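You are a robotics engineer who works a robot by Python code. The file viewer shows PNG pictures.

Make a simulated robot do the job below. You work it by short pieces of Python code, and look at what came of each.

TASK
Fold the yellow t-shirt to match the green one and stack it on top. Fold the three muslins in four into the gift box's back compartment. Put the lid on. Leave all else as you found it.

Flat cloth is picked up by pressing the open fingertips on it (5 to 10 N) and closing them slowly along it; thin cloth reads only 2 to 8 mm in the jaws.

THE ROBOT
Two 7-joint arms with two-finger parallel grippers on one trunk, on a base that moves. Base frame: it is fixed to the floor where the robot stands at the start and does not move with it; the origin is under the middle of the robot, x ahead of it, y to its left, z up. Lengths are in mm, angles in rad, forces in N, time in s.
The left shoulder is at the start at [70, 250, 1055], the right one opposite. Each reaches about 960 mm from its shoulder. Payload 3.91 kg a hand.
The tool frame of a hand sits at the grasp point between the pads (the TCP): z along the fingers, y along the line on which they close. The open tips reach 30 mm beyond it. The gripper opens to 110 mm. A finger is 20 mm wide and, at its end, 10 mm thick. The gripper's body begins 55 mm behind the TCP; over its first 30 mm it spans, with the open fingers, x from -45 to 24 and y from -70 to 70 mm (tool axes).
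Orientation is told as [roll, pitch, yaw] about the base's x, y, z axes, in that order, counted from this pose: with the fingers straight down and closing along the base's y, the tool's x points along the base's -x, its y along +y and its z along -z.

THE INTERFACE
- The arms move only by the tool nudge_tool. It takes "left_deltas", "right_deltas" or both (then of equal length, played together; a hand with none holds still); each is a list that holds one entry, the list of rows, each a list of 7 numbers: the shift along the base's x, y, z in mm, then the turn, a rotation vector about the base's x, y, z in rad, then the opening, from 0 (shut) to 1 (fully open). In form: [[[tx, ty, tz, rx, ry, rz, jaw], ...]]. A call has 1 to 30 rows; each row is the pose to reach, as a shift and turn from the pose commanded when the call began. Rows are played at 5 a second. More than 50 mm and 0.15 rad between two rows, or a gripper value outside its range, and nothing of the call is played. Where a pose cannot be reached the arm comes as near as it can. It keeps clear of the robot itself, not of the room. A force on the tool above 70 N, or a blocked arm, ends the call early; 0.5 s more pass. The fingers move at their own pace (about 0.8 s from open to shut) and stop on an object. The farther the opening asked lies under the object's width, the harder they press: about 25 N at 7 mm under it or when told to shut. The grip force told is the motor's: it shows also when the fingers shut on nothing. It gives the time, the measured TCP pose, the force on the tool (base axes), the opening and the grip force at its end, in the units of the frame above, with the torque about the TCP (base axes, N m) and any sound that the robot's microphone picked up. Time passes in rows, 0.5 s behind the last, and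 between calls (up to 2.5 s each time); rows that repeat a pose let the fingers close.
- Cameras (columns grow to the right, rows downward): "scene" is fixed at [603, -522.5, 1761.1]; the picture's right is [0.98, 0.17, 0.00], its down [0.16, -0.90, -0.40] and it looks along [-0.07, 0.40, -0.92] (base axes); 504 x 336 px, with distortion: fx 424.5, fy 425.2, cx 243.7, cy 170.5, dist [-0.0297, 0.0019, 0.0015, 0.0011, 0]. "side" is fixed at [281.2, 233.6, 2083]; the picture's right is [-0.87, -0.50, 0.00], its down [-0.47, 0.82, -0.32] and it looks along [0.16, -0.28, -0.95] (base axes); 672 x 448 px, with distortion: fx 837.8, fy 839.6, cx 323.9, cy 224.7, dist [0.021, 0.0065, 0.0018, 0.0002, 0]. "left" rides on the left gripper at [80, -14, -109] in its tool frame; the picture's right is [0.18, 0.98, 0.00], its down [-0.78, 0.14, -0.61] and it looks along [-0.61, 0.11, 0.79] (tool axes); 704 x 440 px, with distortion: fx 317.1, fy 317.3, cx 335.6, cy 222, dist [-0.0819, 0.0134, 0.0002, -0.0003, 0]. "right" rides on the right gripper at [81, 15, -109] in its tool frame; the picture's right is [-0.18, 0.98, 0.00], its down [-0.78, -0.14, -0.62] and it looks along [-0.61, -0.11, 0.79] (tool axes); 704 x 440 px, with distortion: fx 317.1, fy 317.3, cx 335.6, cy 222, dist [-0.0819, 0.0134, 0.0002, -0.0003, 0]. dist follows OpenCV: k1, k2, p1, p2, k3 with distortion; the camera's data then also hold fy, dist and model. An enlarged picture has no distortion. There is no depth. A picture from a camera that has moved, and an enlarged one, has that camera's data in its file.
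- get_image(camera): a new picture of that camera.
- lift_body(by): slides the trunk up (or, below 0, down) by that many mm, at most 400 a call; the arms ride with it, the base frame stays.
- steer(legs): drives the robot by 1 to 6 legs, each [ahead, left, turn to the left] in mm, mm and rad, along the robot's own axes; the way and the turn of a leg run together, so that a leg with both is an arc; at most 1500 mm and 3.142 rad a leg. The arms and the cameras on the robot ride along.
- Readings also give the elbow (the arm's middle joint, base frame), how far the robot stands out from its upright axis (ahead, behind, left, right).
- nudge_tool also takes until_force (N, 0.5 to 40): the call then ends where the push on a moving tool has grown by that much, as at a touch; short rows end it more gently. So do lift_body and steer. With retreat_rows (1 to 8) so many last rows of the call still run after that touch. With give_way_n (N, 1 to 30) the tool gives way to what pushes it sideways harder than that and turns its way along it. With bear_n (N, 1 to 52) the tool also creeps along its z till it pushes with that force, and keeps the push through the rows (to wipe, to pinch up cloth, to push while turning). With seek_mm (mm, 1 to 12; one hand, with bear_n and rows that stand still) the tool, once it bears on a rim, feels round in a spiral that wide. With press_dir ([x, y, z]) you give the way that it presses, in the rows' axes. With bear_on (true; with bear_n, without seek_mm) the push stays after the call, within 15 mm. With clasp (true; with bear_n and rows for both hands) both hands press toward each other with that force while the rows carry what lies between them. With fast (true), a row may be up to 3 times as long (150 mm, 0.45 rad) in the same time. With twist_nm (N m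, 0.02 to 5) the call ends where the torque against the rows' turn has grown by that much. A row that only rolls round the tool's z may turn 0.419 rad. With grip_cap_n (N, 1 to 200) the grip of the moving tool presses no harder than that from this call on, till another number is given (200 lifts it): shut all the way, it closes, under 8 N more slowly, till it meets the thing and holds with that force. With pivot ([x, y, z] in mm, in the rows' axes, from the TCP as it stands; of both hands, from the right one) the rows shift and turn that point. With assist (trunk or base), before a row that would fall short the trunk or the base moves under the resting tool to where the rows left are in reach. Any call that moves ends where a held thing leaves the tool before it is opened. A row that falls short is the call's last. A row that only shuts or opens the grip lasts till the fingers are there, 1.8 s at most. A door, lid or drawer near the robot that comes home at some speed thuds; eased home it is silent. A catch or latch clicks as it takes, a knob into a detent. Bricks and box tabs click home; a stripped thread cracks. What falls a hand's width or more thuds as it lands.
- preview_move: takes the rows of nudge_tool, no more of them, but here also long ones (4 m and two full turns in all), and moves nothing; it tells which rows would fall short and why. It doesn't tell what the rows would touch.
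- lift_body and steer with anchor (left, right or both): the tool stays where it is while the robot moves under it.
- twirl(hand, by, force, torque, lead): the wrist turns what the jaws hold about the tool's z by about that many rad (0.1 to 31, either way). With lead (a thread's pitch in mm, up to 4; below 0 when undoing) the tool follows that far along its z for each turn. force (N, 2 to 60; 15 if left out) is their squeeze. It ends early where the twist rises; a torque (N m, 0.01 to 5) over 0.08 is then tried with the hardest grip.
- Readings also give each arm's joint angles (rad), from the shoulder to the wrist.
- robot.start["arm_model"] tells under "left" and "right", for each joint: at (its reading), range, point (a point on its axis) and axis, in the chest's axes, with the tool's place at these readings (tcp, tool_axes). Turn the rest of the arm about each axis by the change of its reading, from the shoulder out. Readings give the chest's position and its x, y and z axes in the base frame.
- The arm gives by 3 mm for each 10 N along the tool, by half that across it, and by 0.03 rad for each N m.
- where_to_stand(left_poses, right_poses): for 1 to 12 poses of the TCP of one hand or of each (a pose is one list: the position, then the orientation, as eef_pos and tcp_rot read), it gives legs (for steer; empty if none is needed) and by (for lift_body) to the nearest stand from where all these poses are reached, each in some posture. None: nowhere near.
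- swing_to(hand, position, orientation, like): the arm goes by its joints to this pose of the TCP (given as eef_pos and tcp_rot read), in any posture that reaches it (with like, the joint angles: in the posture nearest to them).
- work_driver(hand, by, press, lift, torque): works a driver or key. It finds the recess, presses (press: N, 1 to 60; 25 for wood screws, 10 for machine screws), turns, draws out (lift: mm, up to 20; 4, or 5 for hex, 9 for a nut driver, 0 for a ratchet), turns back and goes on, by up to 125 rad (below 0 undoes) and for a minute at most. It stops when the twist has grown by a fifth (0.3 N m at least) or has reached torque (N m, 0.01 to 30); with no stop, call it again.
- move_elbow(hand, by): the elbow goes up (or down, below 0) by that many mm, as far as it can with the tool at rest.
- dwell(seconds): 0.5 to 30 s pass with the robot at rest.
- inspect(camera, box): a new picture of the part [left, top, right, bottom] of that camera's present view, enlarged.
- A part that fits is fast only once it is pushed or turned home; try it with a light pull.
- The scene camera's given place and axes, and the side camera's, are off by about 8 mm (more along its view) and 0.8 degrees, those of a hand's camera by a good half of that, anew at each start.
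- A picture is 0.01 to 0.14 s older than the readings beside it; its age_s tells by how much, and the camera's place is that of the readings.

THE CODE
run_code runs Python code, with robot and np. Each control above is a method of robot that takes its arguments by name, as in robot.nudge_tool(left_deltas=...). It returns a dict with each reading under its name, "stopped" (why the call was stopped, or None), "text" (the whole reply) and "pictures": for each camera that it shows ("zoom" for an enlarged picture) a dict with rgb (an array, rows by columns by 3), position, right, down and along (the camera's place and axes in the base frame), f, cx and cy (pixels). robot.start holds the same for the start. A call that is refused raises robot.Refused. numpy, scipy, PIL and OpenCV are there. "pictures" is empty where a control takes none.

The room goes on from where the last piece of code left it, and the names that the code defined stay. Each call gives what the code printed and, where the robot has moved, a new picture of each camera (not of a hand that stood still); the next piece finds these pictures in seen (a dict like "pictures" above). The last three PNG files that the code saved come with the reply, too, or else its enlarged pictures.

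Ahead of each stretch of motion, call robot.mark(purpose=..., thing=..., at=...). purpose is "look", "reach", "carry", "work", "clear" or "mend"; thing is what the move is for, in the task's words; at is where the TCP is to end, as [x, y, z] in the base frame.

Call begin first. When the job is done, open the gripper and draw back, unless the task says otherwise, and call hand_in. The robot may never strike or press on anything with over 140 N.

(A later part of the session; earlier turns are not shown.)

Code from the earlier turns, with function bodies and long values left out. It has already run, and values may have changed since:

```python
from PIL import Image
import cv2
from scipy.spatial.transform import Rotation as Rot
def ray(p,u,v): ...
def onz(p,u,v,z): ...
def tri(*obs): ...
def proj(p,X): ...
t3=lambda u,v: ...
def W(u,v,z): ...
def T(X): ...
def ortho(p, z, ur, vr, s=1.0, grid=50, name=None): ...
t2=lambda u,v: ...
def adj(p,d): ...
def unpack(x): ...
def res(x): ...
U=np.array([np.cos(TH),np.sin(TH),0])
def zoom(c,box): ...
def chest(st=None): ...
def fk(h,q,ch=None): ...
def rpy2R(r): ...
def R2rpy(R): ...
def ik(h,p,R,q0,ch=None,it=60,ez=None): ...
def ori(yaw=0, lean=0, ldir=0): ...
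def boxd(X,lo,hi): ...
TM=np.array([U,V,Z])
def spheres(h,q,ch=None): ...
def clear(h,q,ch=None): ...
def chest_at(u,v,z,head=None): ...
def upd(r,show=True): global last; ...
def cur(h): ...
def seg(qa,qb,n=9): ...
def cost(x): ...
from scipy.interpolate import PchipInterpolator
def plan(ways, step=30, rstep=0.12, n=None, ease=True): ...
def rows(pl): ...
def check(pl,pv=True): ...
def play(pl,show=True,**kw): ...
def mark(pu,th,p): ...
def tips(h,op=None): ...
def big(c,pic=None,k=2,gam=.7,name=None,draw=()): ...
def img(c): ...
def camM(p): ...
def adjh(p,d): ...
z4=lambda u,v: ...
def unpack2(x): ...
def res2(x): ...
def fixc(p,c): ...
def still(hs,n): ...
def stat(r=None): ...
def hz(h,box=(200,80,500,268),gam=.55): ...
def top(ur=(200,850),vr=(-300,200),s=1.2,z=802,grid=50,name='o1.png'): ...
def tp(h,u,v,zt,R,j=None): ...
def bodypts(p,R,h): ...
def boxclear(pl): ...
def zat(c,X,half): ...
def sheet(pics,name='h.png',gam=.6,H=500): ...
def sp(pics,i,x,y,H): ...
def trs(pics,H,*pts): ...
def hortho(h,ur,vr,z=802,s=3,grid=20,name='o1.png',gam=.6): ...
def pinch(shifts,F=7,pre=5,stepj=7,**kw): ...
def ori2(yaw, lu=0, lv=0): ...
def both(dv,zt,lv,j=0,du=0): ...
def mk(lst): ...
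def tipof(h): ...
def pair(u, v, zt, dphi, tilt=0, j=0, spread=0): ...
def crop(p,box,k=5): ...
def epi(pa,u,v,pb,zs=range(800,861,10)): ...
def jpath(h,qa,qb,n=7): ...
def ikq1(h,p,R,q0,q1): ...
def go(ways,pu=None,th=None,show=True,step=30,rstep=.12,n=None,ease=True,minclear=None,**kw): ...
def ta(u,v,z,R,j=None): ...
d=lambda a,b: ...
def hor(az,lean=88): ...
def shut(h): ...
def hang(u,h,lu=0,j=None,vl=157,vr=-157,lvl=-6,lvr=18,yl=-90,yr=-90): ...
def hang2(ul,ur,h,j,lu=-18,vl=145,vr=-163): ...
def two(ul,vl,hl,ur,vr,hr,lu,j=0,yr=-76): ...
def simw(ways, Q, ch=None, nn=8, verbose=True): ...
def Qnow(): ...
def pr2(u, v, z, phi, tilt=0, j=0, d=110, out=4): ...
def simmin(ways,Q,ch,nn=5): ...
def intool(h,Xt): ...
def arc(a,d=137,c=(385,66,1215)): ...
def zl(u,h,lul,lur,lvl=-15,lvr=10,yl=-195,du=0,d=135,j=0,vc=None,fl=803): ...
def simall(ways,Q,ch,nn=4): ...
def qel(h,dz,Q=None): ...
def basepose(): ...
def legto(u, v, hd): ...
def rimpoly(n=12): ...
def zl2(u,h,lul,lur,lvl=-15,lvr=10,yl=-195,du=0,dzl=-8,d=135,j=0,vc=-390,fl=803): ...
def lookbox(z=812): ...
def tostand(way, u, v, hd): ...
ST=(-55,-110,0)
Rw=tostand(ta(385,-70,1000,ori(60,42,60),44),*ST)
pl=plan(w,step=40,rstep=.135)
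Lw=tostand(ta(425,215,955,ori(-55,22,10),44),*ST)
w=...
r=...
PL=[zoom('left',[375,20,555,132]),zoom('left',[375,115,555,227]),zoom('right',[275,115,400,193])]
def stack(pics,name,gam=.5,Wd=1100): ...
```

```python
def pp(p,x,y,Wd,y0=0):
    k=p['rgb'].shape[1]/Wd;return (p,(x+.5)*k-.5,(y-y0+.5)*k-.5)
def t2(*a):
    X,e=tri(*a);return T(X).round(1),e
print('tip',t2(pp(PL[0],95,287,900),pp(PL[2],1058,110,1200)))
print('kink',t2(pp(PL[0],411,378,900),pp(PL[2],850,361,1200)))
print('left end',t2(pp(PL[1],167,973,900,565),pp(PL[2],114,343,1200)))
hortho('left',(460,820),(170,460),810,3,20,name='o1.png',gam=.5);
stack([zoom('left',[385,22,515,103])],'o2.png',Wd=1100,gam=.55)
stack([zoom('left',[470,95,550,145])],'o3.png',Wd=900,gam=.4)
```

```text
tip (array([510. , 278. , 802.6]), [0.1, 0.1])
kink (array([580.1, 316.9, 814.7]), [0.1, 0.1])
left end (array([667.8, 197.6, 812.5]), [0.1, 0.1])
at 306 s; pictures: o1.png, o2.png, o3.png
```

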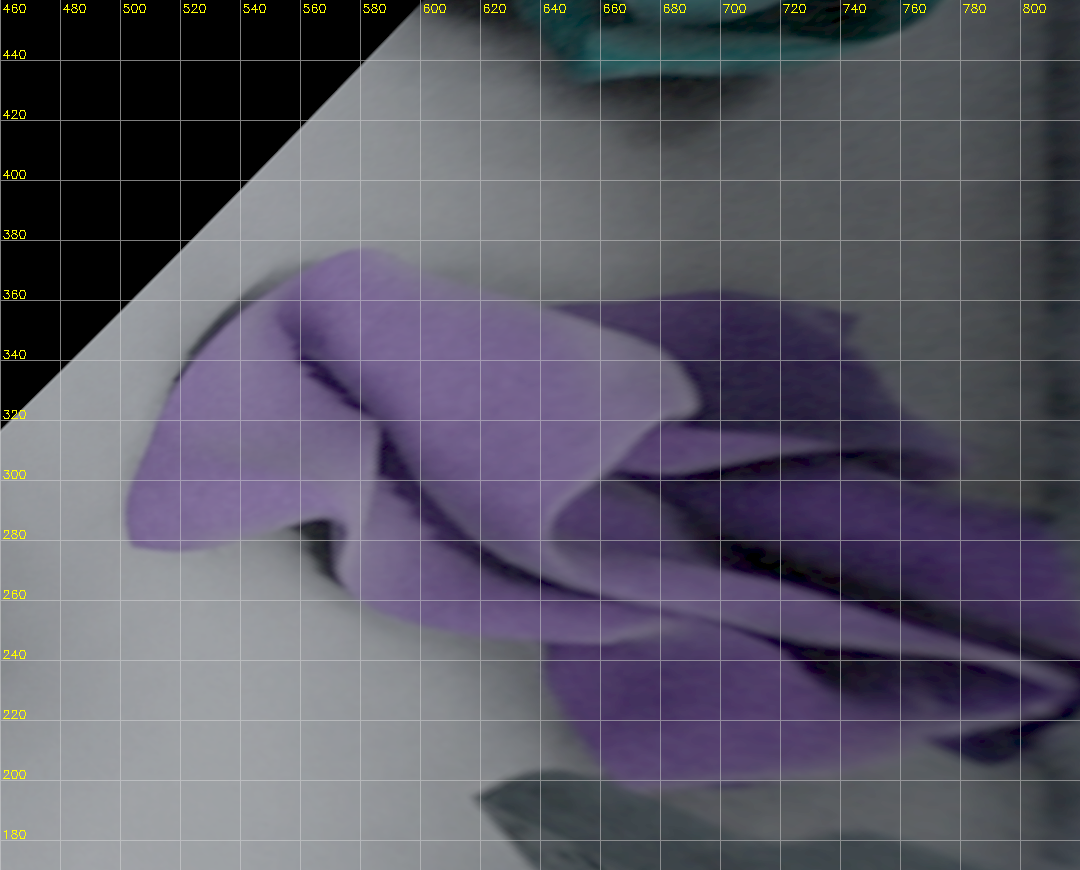

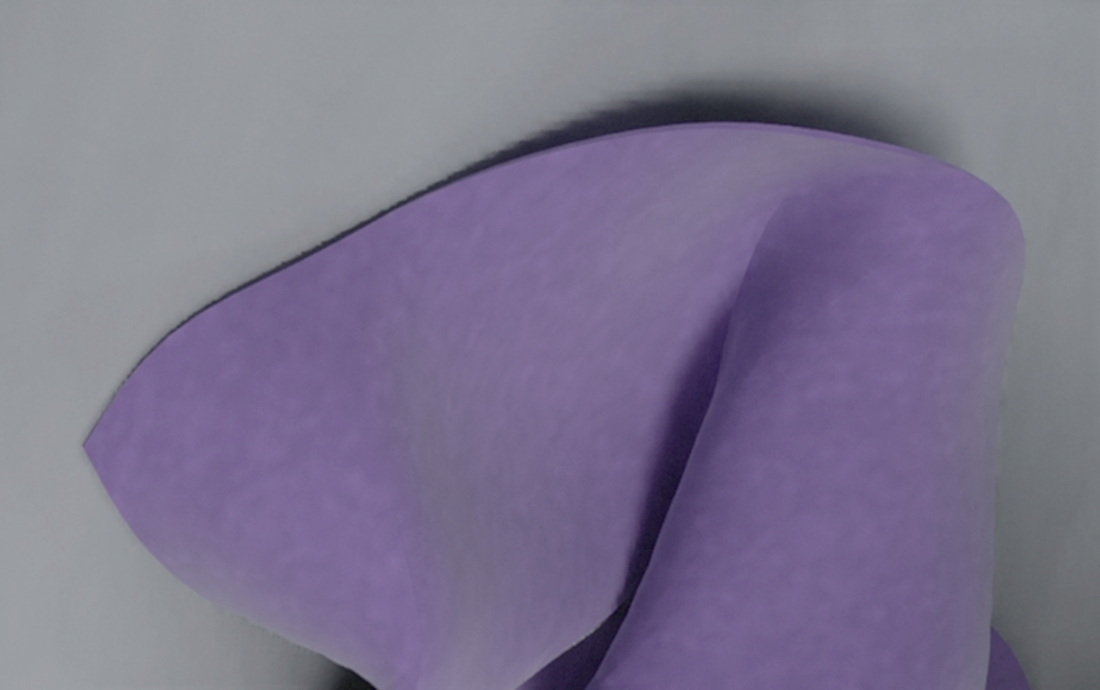

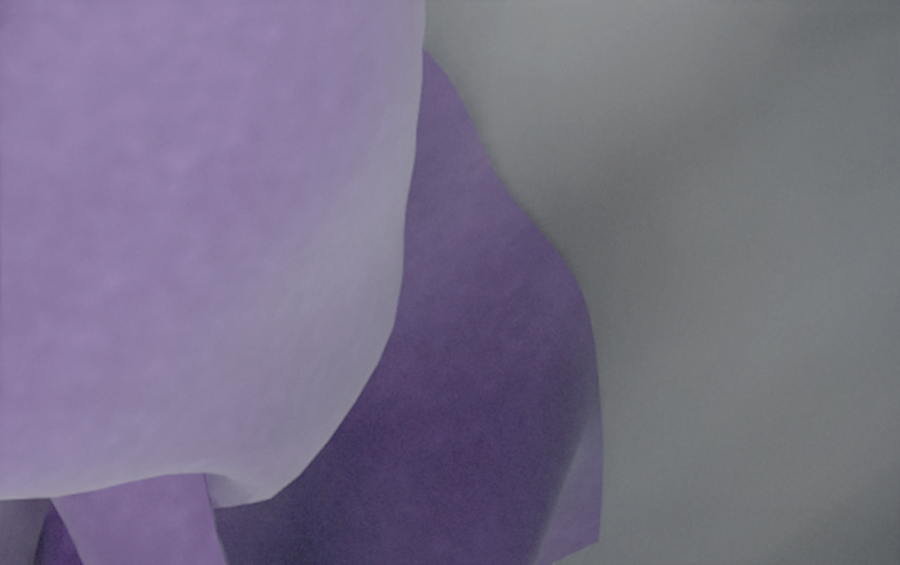

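```python
PE=zoom('left',[385,22,515,103]);PE0=img('left')
w={'left':[ta(480,385,885,ori(-32,30,-25),44)]}
go(w,'reach','purple muslin',step=35)
PF=zat('left',W(565,345,820),95);stack([PF],'o1.png',Wd=1100,gam=.55)
```

```text
chk left 7 rows {'shelf': 101, 'wall': 320, 'box': 434, 'table': 142, 'lid': 122} err 0.0 q [ 2.05  1.56 -2.24  1.91  1.56 -0.87 -0.22]
 arms apart 232
 pv: every row is in reach
L uvz [465.7 390.1 910.9] z [ 0.45 -0.21 -0.87] x [-0.73  0.47 -0.49] F [0.  0.  0.5] op 45.2 g 0.2 
   q [ 1.96  1.57 -2.14  1.93  1.55 -0.88 -0.21] elb [  28.  539. 1141.] [120, 325, 480, 144, 135]
R uvz [ 376.6  -86.8 1022.1] z [ 0.33  0.57 -0.75] x [-0.37 -0.65 -0.66] F [-0.6  0.2  0. ] op 43.3 g 0.1 
   q [ 1.68  0.59 -1.61  2.33  1.12 -1.    0.86] elb [ 354. -565. 1180.] [120, 396, 163, 228, 150]
chest [ -56. -110. 1144.] t 308.6
at 309 s; pictures: scene, left, side, o1.png
```

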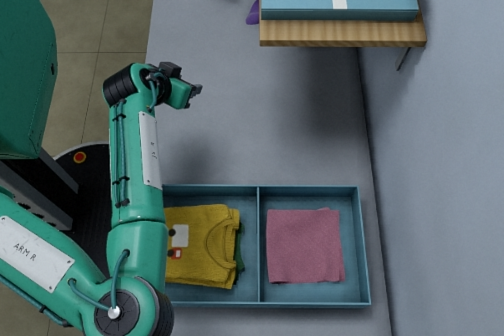

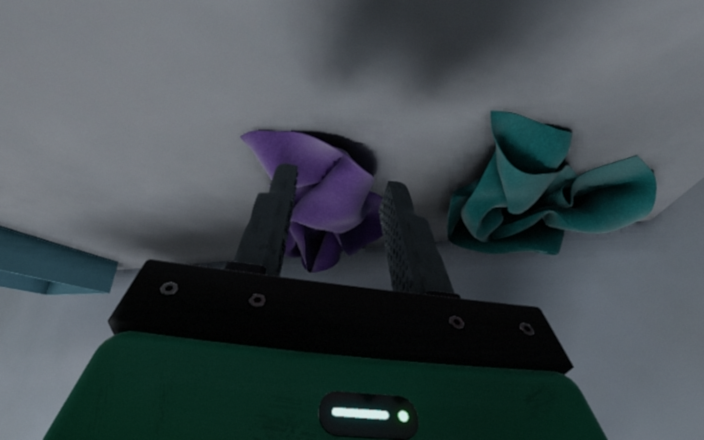

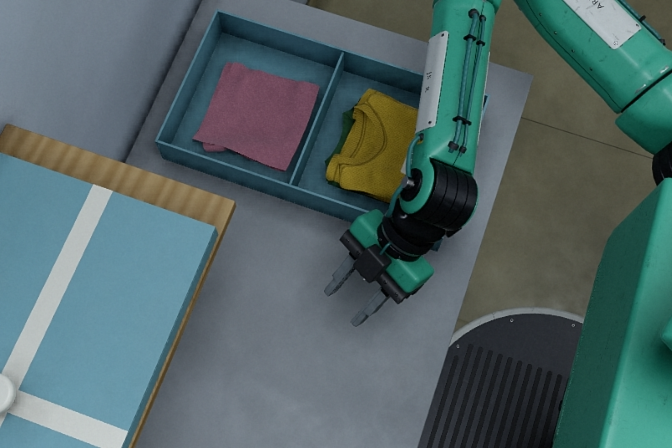

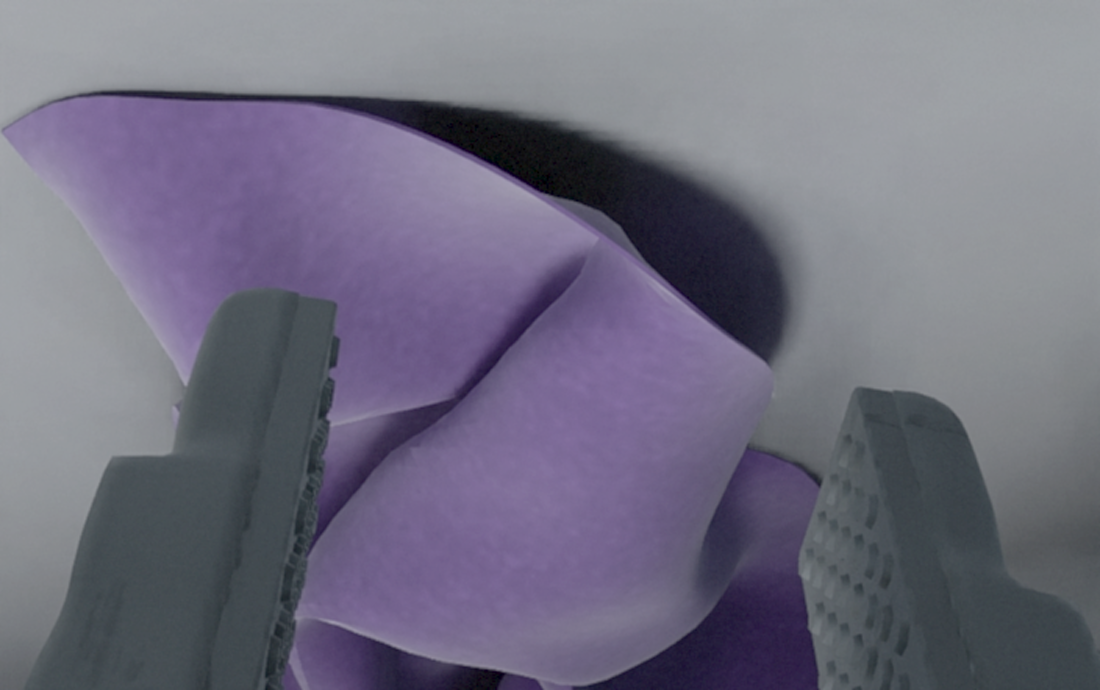

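```python
def rays(p,pts,Wd,y0=0):
    return [ray(*pp(p,x,y,Wd,y0)) for x,y in pts]
def dens(pts,n=30):
    pts=np.array(pts,float);s=np.r_[0,np.cumsum(np.linalg.norm(np.diff(pts,axis=0),axis=1))]
    return PchipInterpolator(s,pts)(np.linspace(0,s[-1],n))
def curve3(p1,c1,W1,p2,c2,W2):
    R2=rays(p2,dens(c2,400),W2);out=[]
    for o,d in rays(p1,c1,W1):
        best=None
        for o2,d2 in R2:
            n=np.cross(d,d2);dist=abs((o2-o)@n)/np.linalg.norm(n)
            if best is None or dist<best[0]:
                t=np.linalg.lstsq(np.c_[d,-d2],o2-o,rcond=None)[0];best=(dist,o+d*t[0])
        out.append((T(best[1]),best[0]))
    return out
c1=[(83,445),(130,370),(200,310),(330,240),(450,180),(560,143),(700,122),(800,127),(900,145),(980,182),(1020,225)]
c2=[(2,131),(50,104),(100,95),(200,99),(300,101),(380,117),(460,152),(540,194),(620,252),(700,315),(765,362),(773,380)]
o=curve3(PE,c1,1100,PF,c2,1100);s=0
for i,(X,e) in enumerate(o):
    if i: s+=np.linalg.norm(X-o[i-1][0])
    print(X.round(1),round(e,2),round(s))
print(T(PE['position']),T(PF['position']))
print('notch',t2(pp(PE,783,197,1100),pp(PF,596,241,1100)),'kink',t2(pp(PE,622,603,1100),pp(PF,455,398,1100)))
PT=zoom('left',[435,100,675,262]);stack([PT],'o2.png',Wd=1200,gam=.5)
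stack([zoom('left',[300,120,400,183])],'o1.png',Wd=1000,gam=.4)
```

```text
[517.6 278.5 792.2] 0.48 0
[507.9 287.3 801.5] 0.76 16
[510.1 297.4 800. ] 0.0 26
[515.8 312.9 800.7] 0.04 43
[522.3 327.  800.3] 0.05 59
[526.9 338.  803.9] 0.09 71
[534.2 350.1 809.8] 0.07 86
[541.5 357.8 814.1] 0.0 98
[549.8 364.8 818.9] 0.1 110
[560.4 370.1 821.5] 0.09 122
[571.8 373.2 820.2] 0.1 134
[ 314.36  267.14 1063.76] [345.71 437.41 962.32]
notch (array([553.8, 355.7, 808.7]), [0.8, 0.8]) kink (array([586. , 318.2, 811. ]), [0.5, 0.5])
at 309 s; pictures: o2.png, o1.png
```

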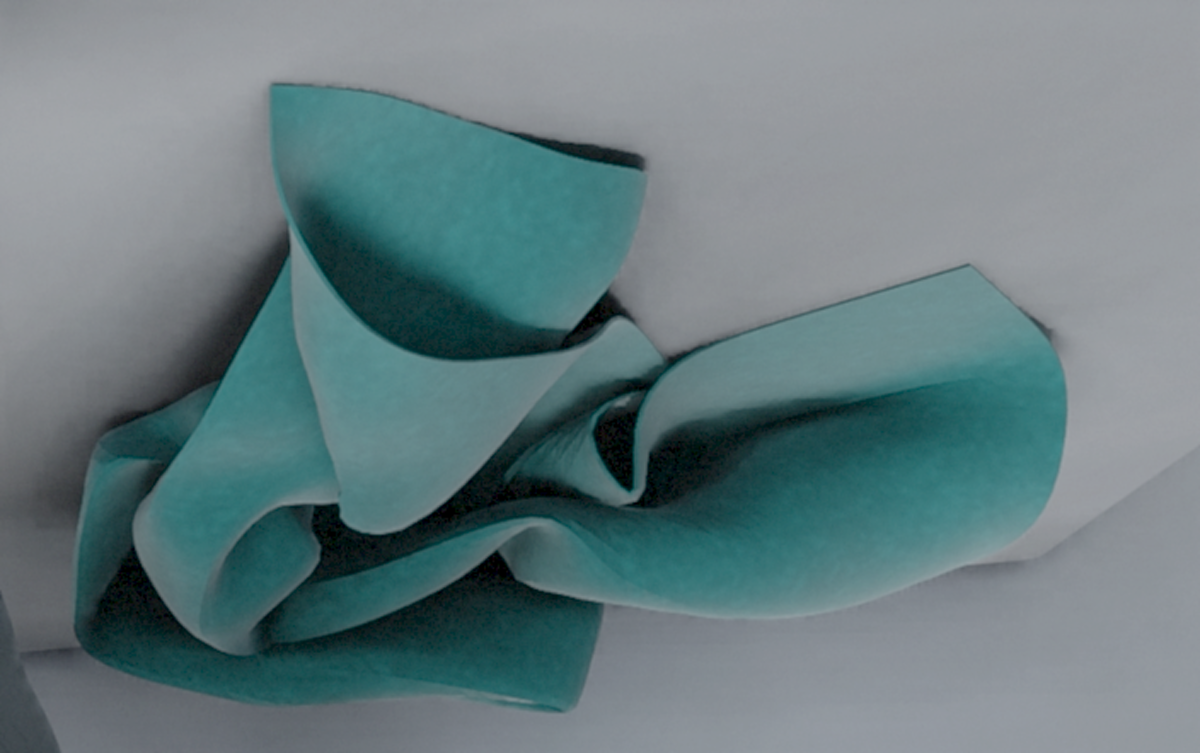

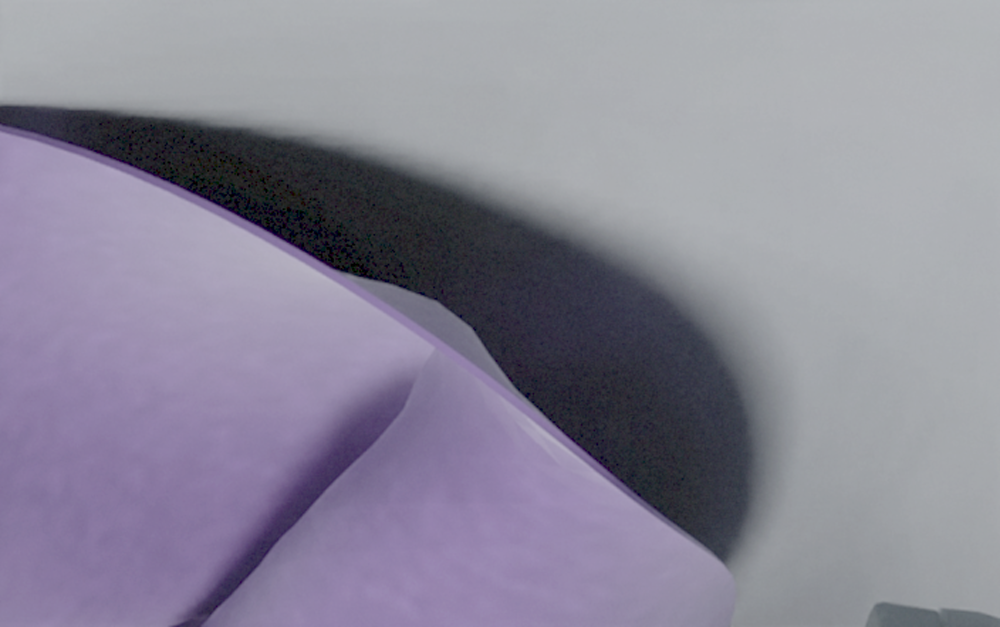

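```python
Rg=ori(-52,0,0)
w={'left':[tp('left',525,320,48,ori(-47,9,-25),38),tp('left',538.4,300.2,22,Rg,37),tp('left',538.4,300.2,9,Rg,37)]}
r=go(w,'reach','purple muslin',step=28)
hortho('left',(470,610),(240,380),803,5,10,name='o1.png',gam=.5);
```

```text
chk left 7 rows {'shelf': 43, 'wall': 204, 'box': 480, 'table': 93, 'lid': 66} err 0.0 q [ 1.8   0.97 -2.21  1.6   1.7  -1.13 -0.35]
 arms apart 291
 pv: every row is in reach
L uvz [538.6 299.7 839.2] z [-0.   -0.01 -1.  ] x [-0.61  0.79 -0.  ] F [0.1 0.3 0.1] op 36.1 g 0.1 
   q [ 1.74  1.   -2.11  1.62  1.65 -1.17 -0.34] elb [ 236.  468. 1174.] [58, 206, 480, 96, 80]
R uvz [ 376.7  -87.  1022.1] z [ 0.33  0.57 -0.75] x [-0.37 -0.65 -0.66] F [-0.9  0.2 -0.3] op 43.3 g 0.0 
   q [ 1.67  0.59 -1.61  2.33  1.11 -1.    0.87] elb [ 355. -564. 1181.] [120, 394, 164, 228, 150]
chest [ -55. -110. 1145.] t 310.6
at 311 s; pictures: scene, left, side, o1.png
```

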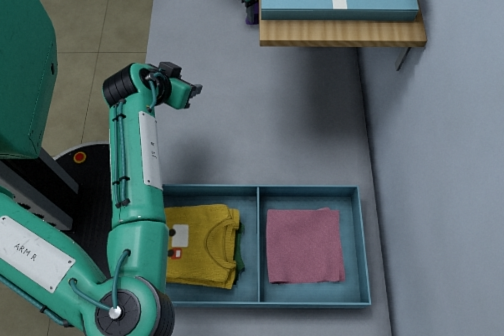

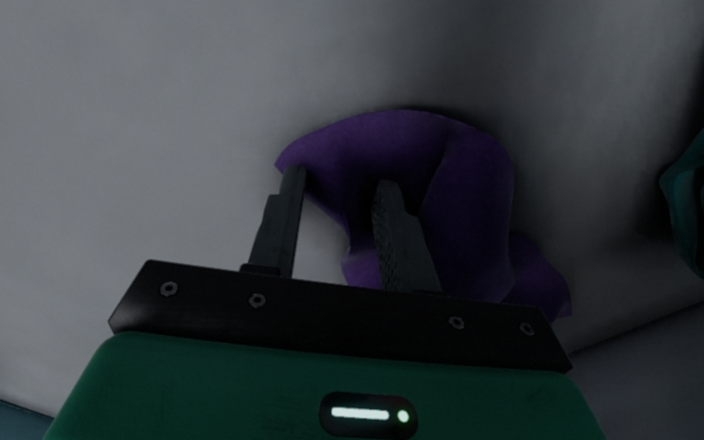

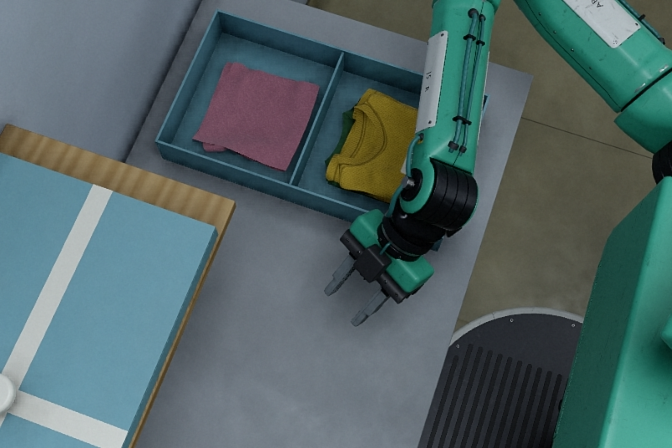

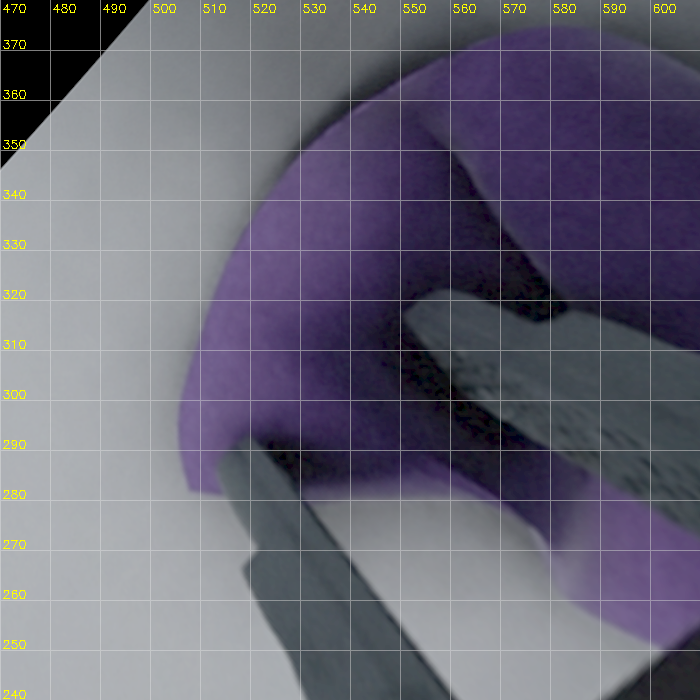

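```python
mark('reach','purple muslin',cur('left')[0]-[0,0,8])
r=pinch({'left':[0,0,0]},F=7,pre=4)
pL,RL=cur('left');pR,RR=cur('right')
w={'left':[(pL+[0,0,22]-U*8,RL,0),ta(465,262,890,ori(-60,6,0),0),ta(420,185,1020,ori2(-78,8,-4),0),ta(408,85,1170,ori2(-92,8,-8),0),ta(405,20,1270,ori2(-100,8,-12),0)],
   'right':[(pR,RR,44),ta(388,-80,1010,ori(62,45,62),42),ta(395,-130,1050,ori(70,55,70),40),ta(400,-175,1090,ori(78,64,78),38),ta(402,-190,1110,ori(82,70,82),36)]}
pl=plan(w,step=34);t=check(pl)
```

```text
L uvz [539.  299.5 831. ] z [ 0.   -0.01 -1.  ] x [-0.61  0.79 -0.01] F [ 1.1 -0.6  7.1] op 2.3 g 25.1 
   q [ 1.72  1.   -2.1   1.61  1.64 -1.15 -0.34] elb [ 238.  468. 1169.] [64, 206, 480, 88, 87]
R uvz [ 376.4  -87.3 1022.1] z [ 0.33  0.57 -0.75] x [-0.37 -0.65 -0.66] F [-0.8  0.3  0.2] op 43.3 g 0.1 
   q [ 1.67  0.59 -1.61  2.33  1.11 -1.    0.87] elb [ 355. -565. 1180.] [120, 395, 164, 228, 150]
chest [ -56. -111. 1145.] t 314.0
 chk left 20 rows {'shelf': 37, 'wall': 208, 'box': 453, 'table': 99, 'lid': 55} err 0.0 q [ 2.35  0.72 -1.61  1.83  2.22 -1.61 -0.55]
 chk right 20 rows {'shelf': 117, 'wall': 358, 'box': 158, 'table': 225, 'lid': 148} err 0.0 q [ 1.48  1.14 -1.35  2.26  2.2  -0.57 -0.59]
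 arms apart 293
 pv: every row is in reach
at 314 s; pictures: scene, left, side
```

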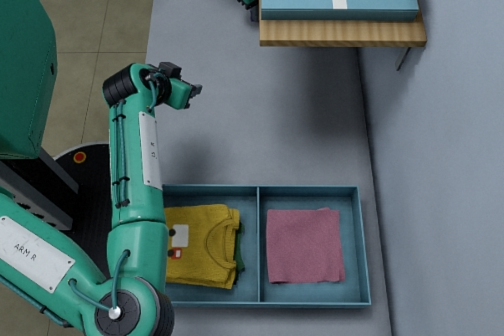

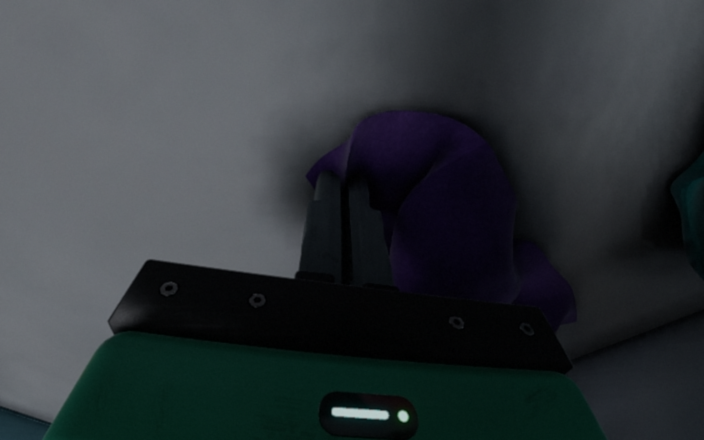

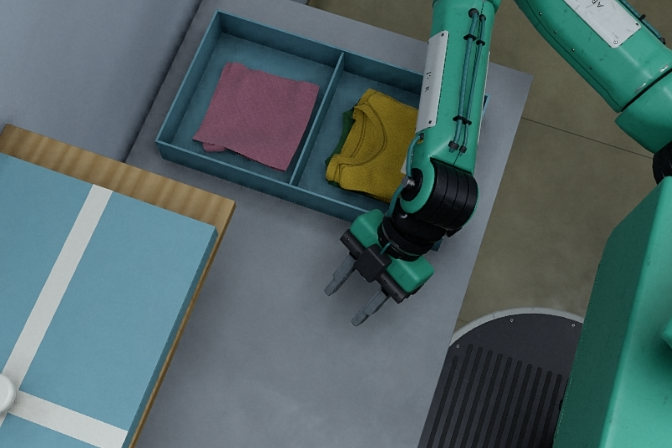

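```python
mark('carry','purple muslin',w['left'][-1][0]);play(pl)
pics=[zat('scene',W(405,20,1030),80),zat('side',W(405,0,1050),120),zat('right',W(405,20,1090),130)];sheet(pics,H=400,gam=.55,name='o1.png')
```

```text
L uvz [ 401.1   24.5 1296.4] z [ 0.14 -0.2  -0.97] x [ 0.18  0.97 -0.17] F [ 0.6  0.4 -0.1] op 2.3 g 24.7 
   q [ 2.35  0.72 -1.6   1.84  2.22 -1.62 -0.54] elb [ 233.  387. 1365.] [199, 361, 479, 332, 170]
R uvz [ 398.3 -217.4 1120.4] z [ 0.13  0.93 -0.34] x [-0.05 -0.34 -0.94] F [-1.5  0.5  0. ] op 37.2 g 0.0 
   q [ 1.48  1.14 -1.33  2.27  2.17 -0.57 -0.56] elb [ 197. -717. 1133.] [178, 362, 185, 256, 222]
chest [ -56. -112. 1144.] t 319.1
at 320 s; pictures: scene, right, left, side, o1.png
```

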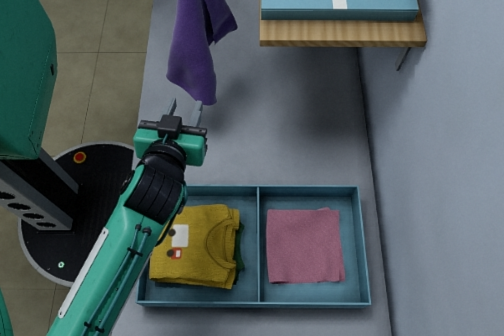

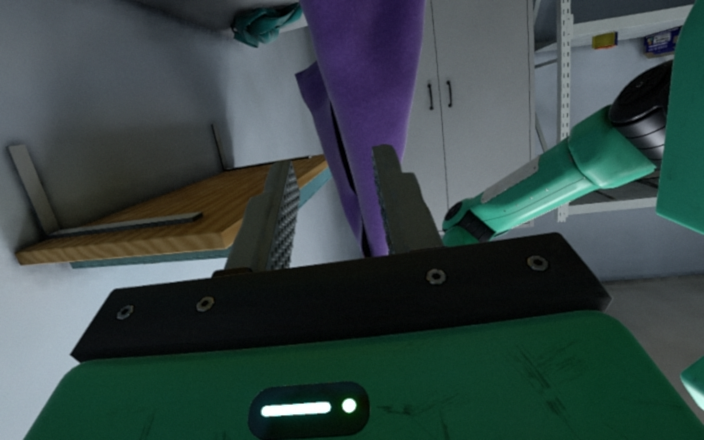

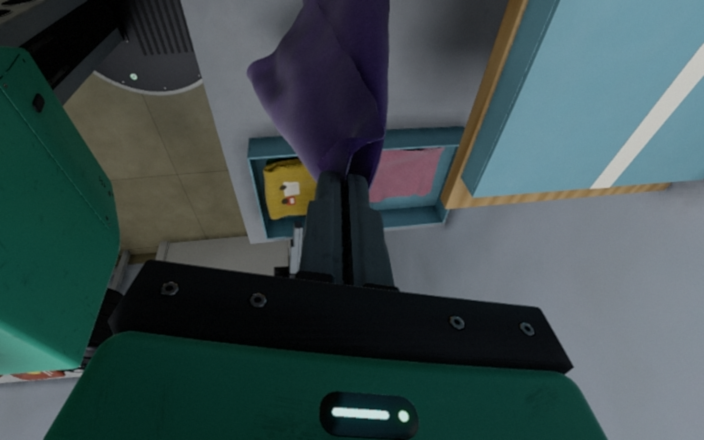

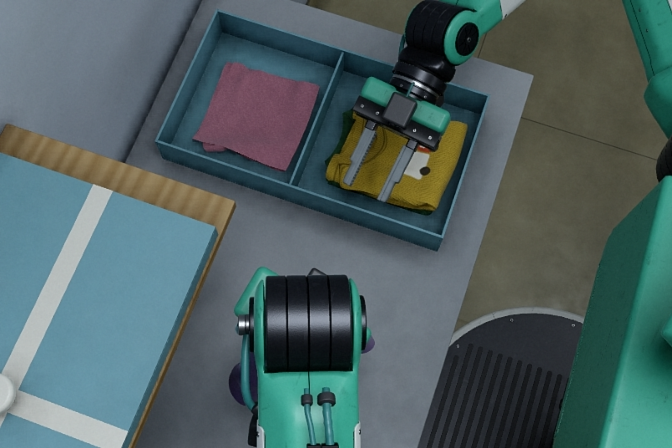

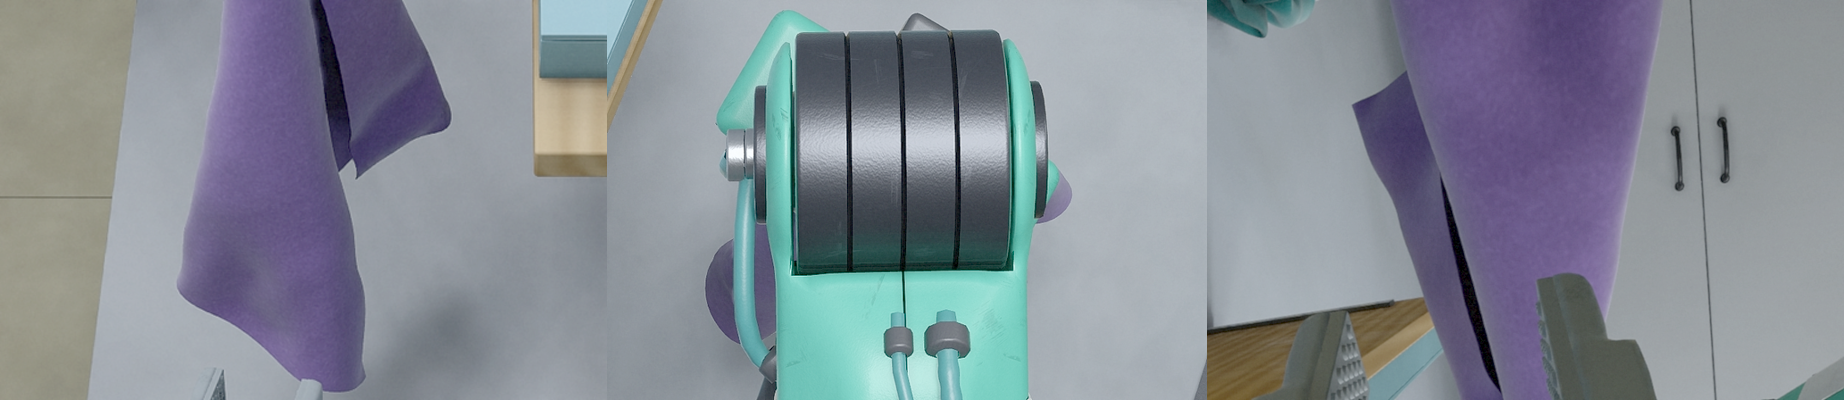

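```python
pics=[zoom('scene',[170,0,260,60]),zoom('right',[240,50,440,175]),zoom('right',[250,140,450,265])];sheet(pics,H=400,gam=.45,name='o1.png')
p2=[zoom('left',[235,0,435,125]),zoom('left',[260,85,440,198])];sheet(p2,H=560,gam=.45,name='o2.png')
```

```text
at 321 s; pictures: o1.png, o2.png
```

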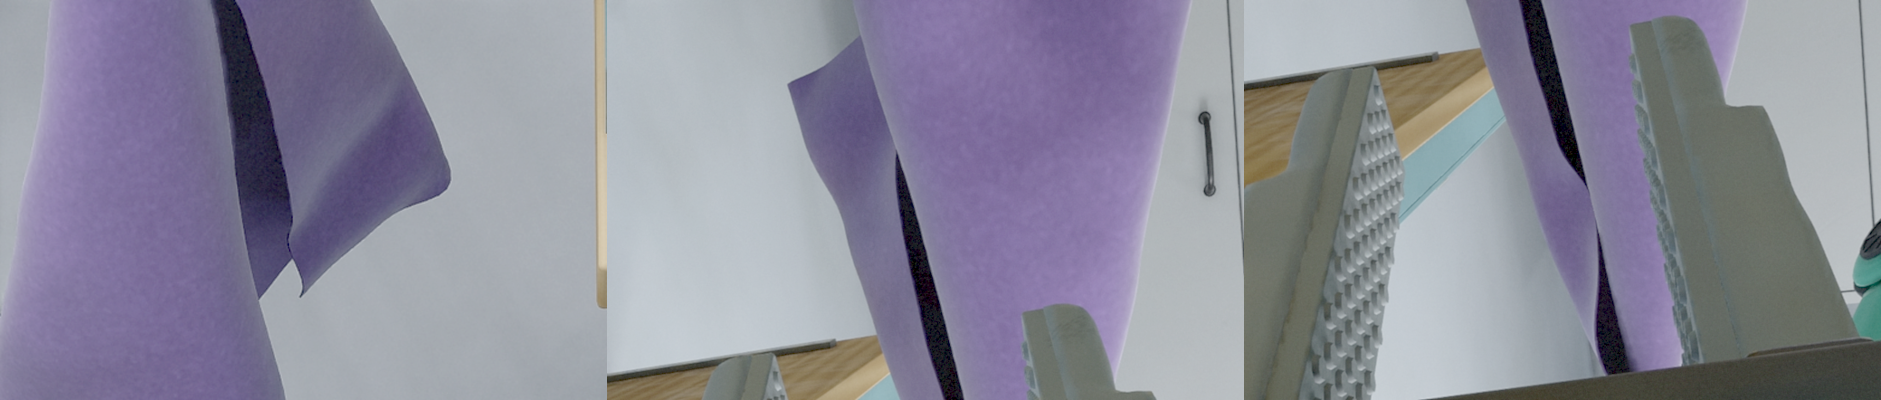

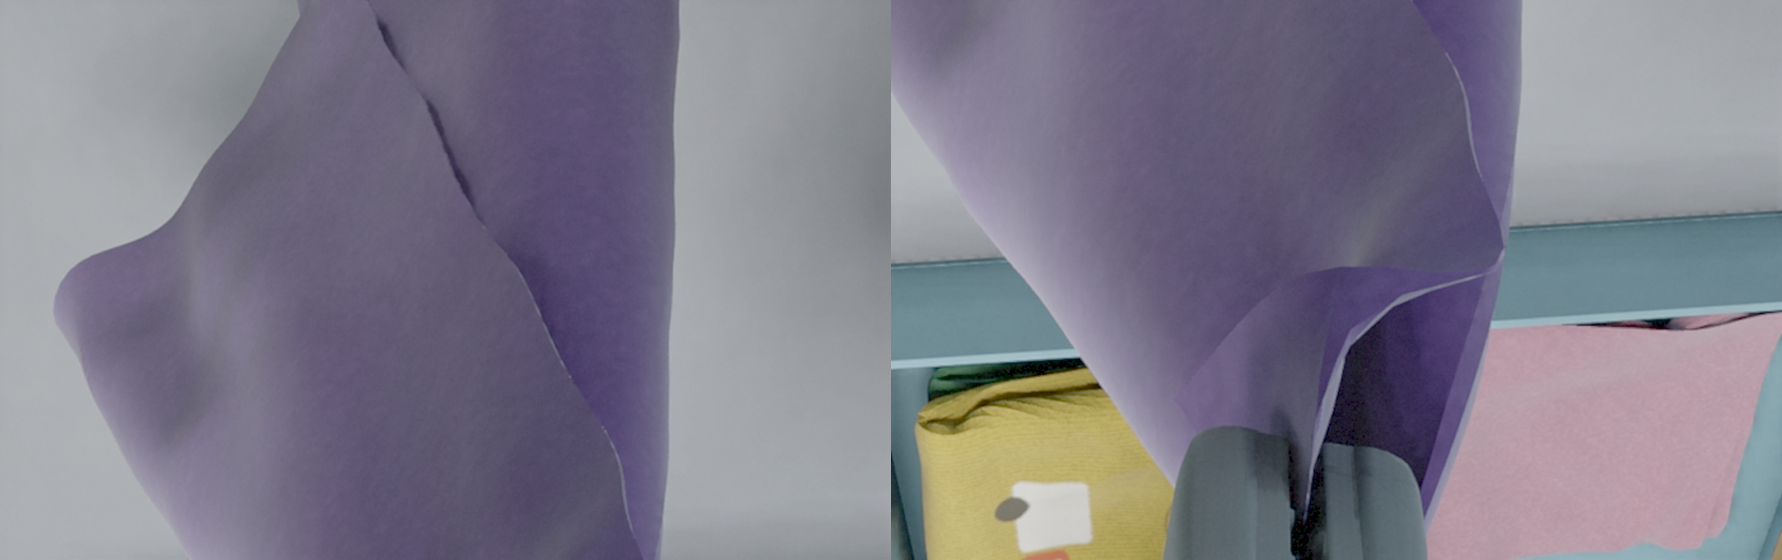

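```python
print('apex',trs(pics,400,(448,183),(788,85)))
o,d=ray(*sp(pics,0,302,296,400));tl=tipof('left')
for z in range(960,1040,10):
    X=o+d*(z-o[2])/d[2];print(T(X).round(),round(np.linalg.norm(X-tl)),proj(img('right'),X).round())
print(T(tl))
p3=[zoom('scene',[150,30,270,110])];sheet(p3,H=600,gam=.45,name='o1.png')
```

```text
apex (array([ 487.1,   61.5, 1025.5]), [1.7, 1.7])
[435.  68. 960.] 313 [[328.   7.]]
[435.  59. 970.] 302 [[327.  14.]]
[436.  51. 980.] 291 [[326.  22.]]
[437.  42. 990.] 280 [[325.  30.]]
[ 438.   34. 1000.] 270 [[324.  38.]]
[ 439.   26. 1010.] 260 [[323.  47.]]
[ 440.   17. 1020.] 250 [[322.  55.]]
[ 441.    9. 1030.] 240 [[321.  65.]]
[ 405.29   18.58 1267.29]
at 321 s; pictures: o1.png
```

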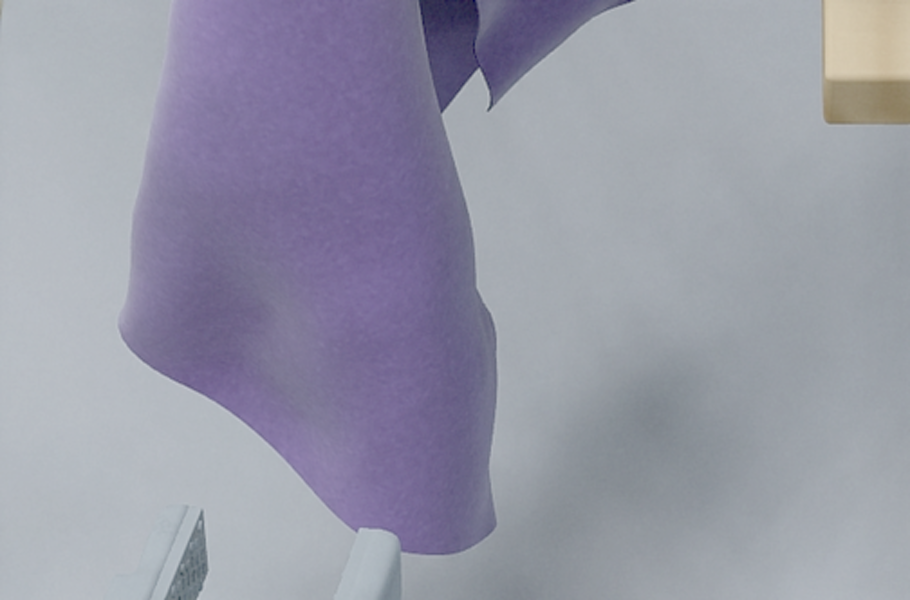

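```python
w={'left':[ta(400,15,1290,ori2(-188,2,-12),0)],'right':[ta(420,-185,1030,ori(86,78,86),34)]}
r=go(w,'carry','purple muslin',step=30,rstep=.125)
pics=[zoom('scene',[140,0,290,100]),zoom('right',[230,20,450,157]),zat('side',W(420,-20,1020),110)];sheet(pics,H=400,gam=.45,name='o1.png')
```

```text
chk left 14 rows {'shelf': 196, 'wall': 313, 'box': 479, 'table': 332, 'lid': 167} err 0.0 q [ 2.14  0.65 -1.32  1.73  2.2  -1.83 -1.99]
 chk right 14 rows {'shelf': 174, 'wall': 334, 'box': 80, 'table': 151, 'lid': 221} err 0.0 q [ 1.11  1.09 -1.23  2.15  2.4  -0.54 -1.09]
 arms apart 314
 pv: every row is in reach
L uvz [ 398.3   23.1 1318.7] z [ 0.03 -0.21 -0.98] x [ 0.99 -0.13  0.06] F [ 0.4  0.1 -0.1] op 2.3 g 25.1 
   q [ 2.15  0.66 -1.32  1.74  2.21 -1.83 -1.99] elb [ 280.  370. 1328.] [219, 320, 479, 331, 192]
R uvz [ 417.5 -214.3 1035.6] z [ 0.06  0.98 -0.21] x [-0.01 -0.21 -0.98] F [-1.4  0.3  0.1] op 34.2 g 0.1 
   q [ 1.11  1.09 -1.22  2.16  2.41 -0.54 -1.09] elb [ 196. -706. 1060.] [183, 337, 82, 153, 234]
chest [ -56. -112. 1143.] t 325.0
at 325 s; pictures: scene, right, left, side, o1.png
```

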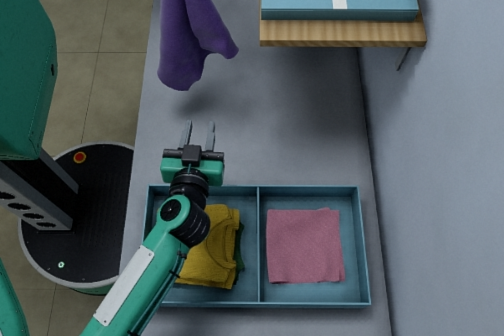

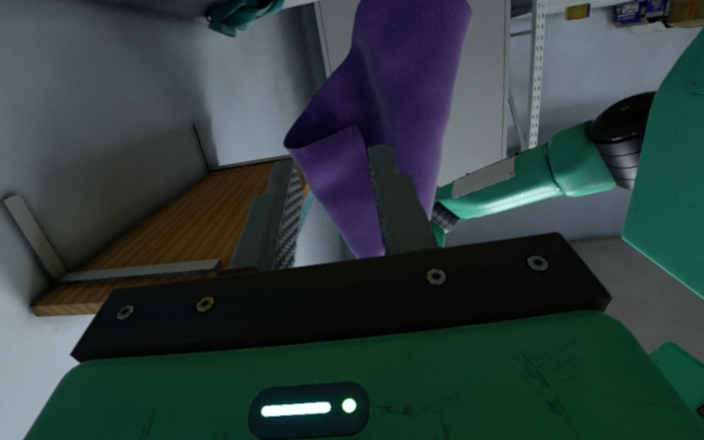

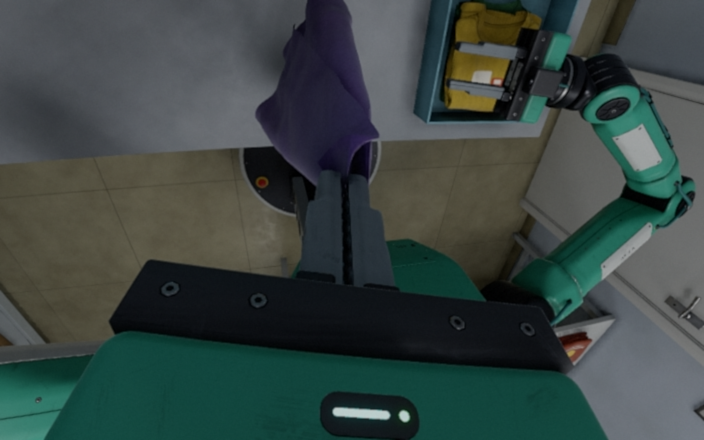

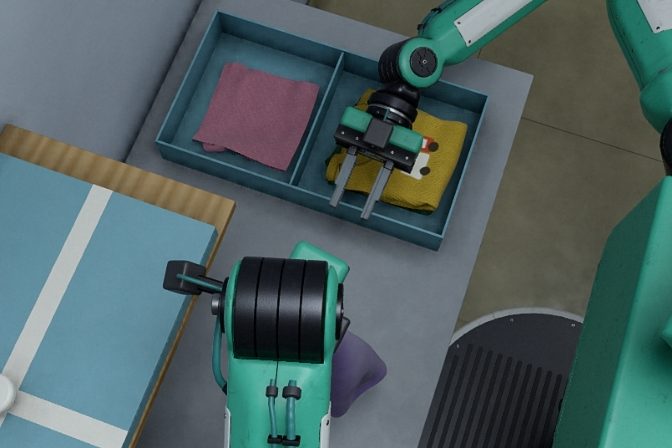

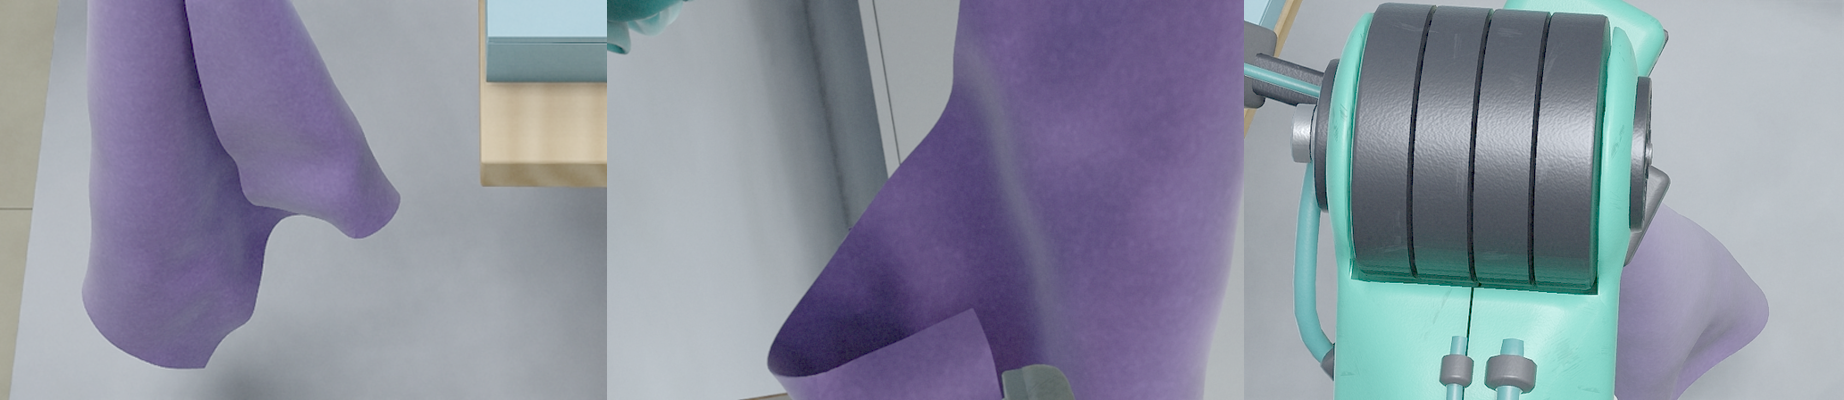

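```python
pics=[zoom('scene',[180,15,250,62]),zoom('right',[270,100,400,181]),zoom('left',[270,0,400,81])];sheet(pics,H=400,gam=.45,name='o1.png')
```

```text
at 326 s; pictures: o1.png
```

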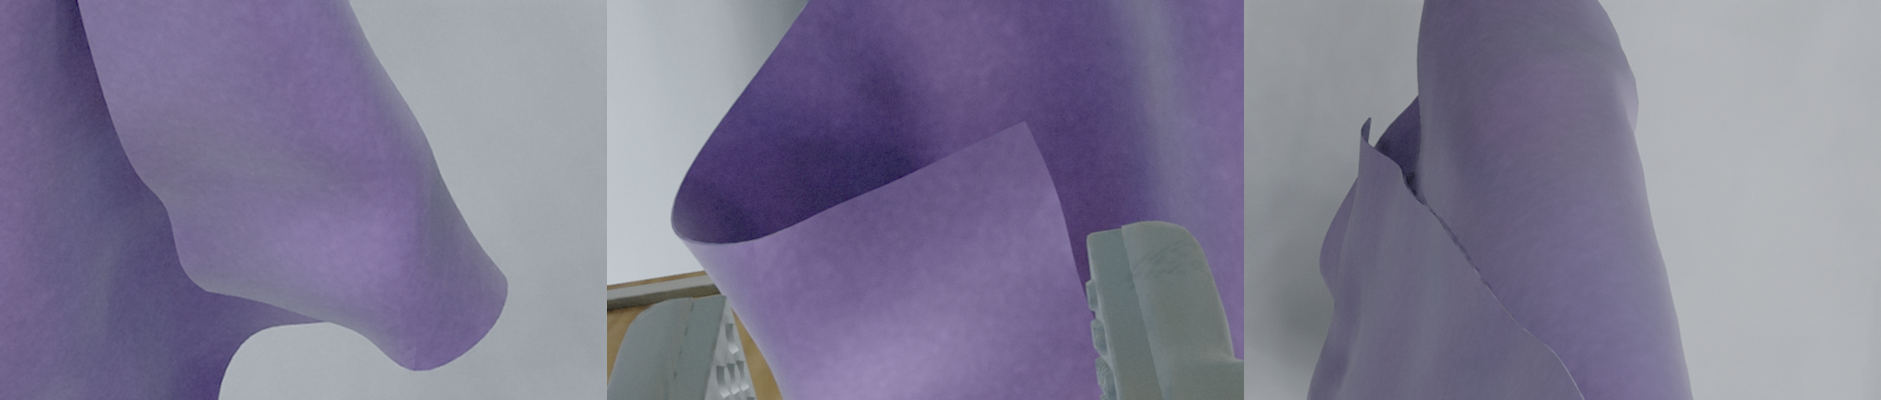

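```python
def toS(pics,i,X,H):
    off=sum(int(p['rgb'].shape[1]*H/p['rgb'].shape[0]) for p in pics[:i]);k=pics[i]['rgb'].shape[0]/H
    return ((proj(pics[i],X)[0]+.5)/k-.5+[off,0]).round()
tl=tipof('left');print(T(tl))
o,d=ray(*sp(pics,1,1025,121,400))
for v in range(-60,40,10):
    t=(v-T(o)[1])/(TM@d)[1];X=o+d*t;print(T(X).round(),round(np.linalg.norm(X-tl)),toS(pics,0,X,400))
print('hem',trs(pics,400,(420,370),(720,243)),trs(pics,400,(507,288),(673,218)))
o,d=ray(*sp(pics,2,1370,118,400))
for z in range(980,1040,10):
    X=o+d*(z-o[2])/d[2];print(T(X).round(),round(np.linalg.norm(X-tl)),toS(pics,0,X,400),toS(pics,1,X,400))
```

```text
[ 399.35   16.92 1289.37]
[ 414.  -60. 1030.] 271 [182. 469.]
[ 414.  -50. 1031.] 267 [186. 432.]
[ 415.  -40. 1033.] 263 [189. 396.]
[ 416.  -30. 1035.] 260 [193. 360.]
[ 416.  -20. 1036.] 256 [196. 324.]
[ 417.  -10. 1038.] 254 [200. 288.]
[ 417.    0. 1039.] 251 [203. 252.]
[ 418.   10. 1041.] 249 [207. 217.]
[ 419.   20. 1043.] 247 [210. 181.]
[ 419.   30. 1044.] 246 [214. 146.]
hem (array([ 474.7,  -42.6, 1046. ]), [1.1, 1.1]) (array([ 493.5,  -14.9, 1044.6]), [1.5, 1.5])
[455.   7. 980.] 315 [364. 380.] [ 796. -157.]
[456.   8. 990.] 305 [365. 353.] [ 804. -103.]
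[ 456.    9. 1000.] 295 [365. 326.] [812. -50.]
[ 457.   10. 1010.] 285 [365. 298.] [820.   1.]
[ 457.   11. 1020.] 276 [366. 270.] [828.  50.]
[ 458.   12. 1030.] 266 [366. 241.] [835.  98.]
at 326 s; pictures: none, as the robot has not moved
```

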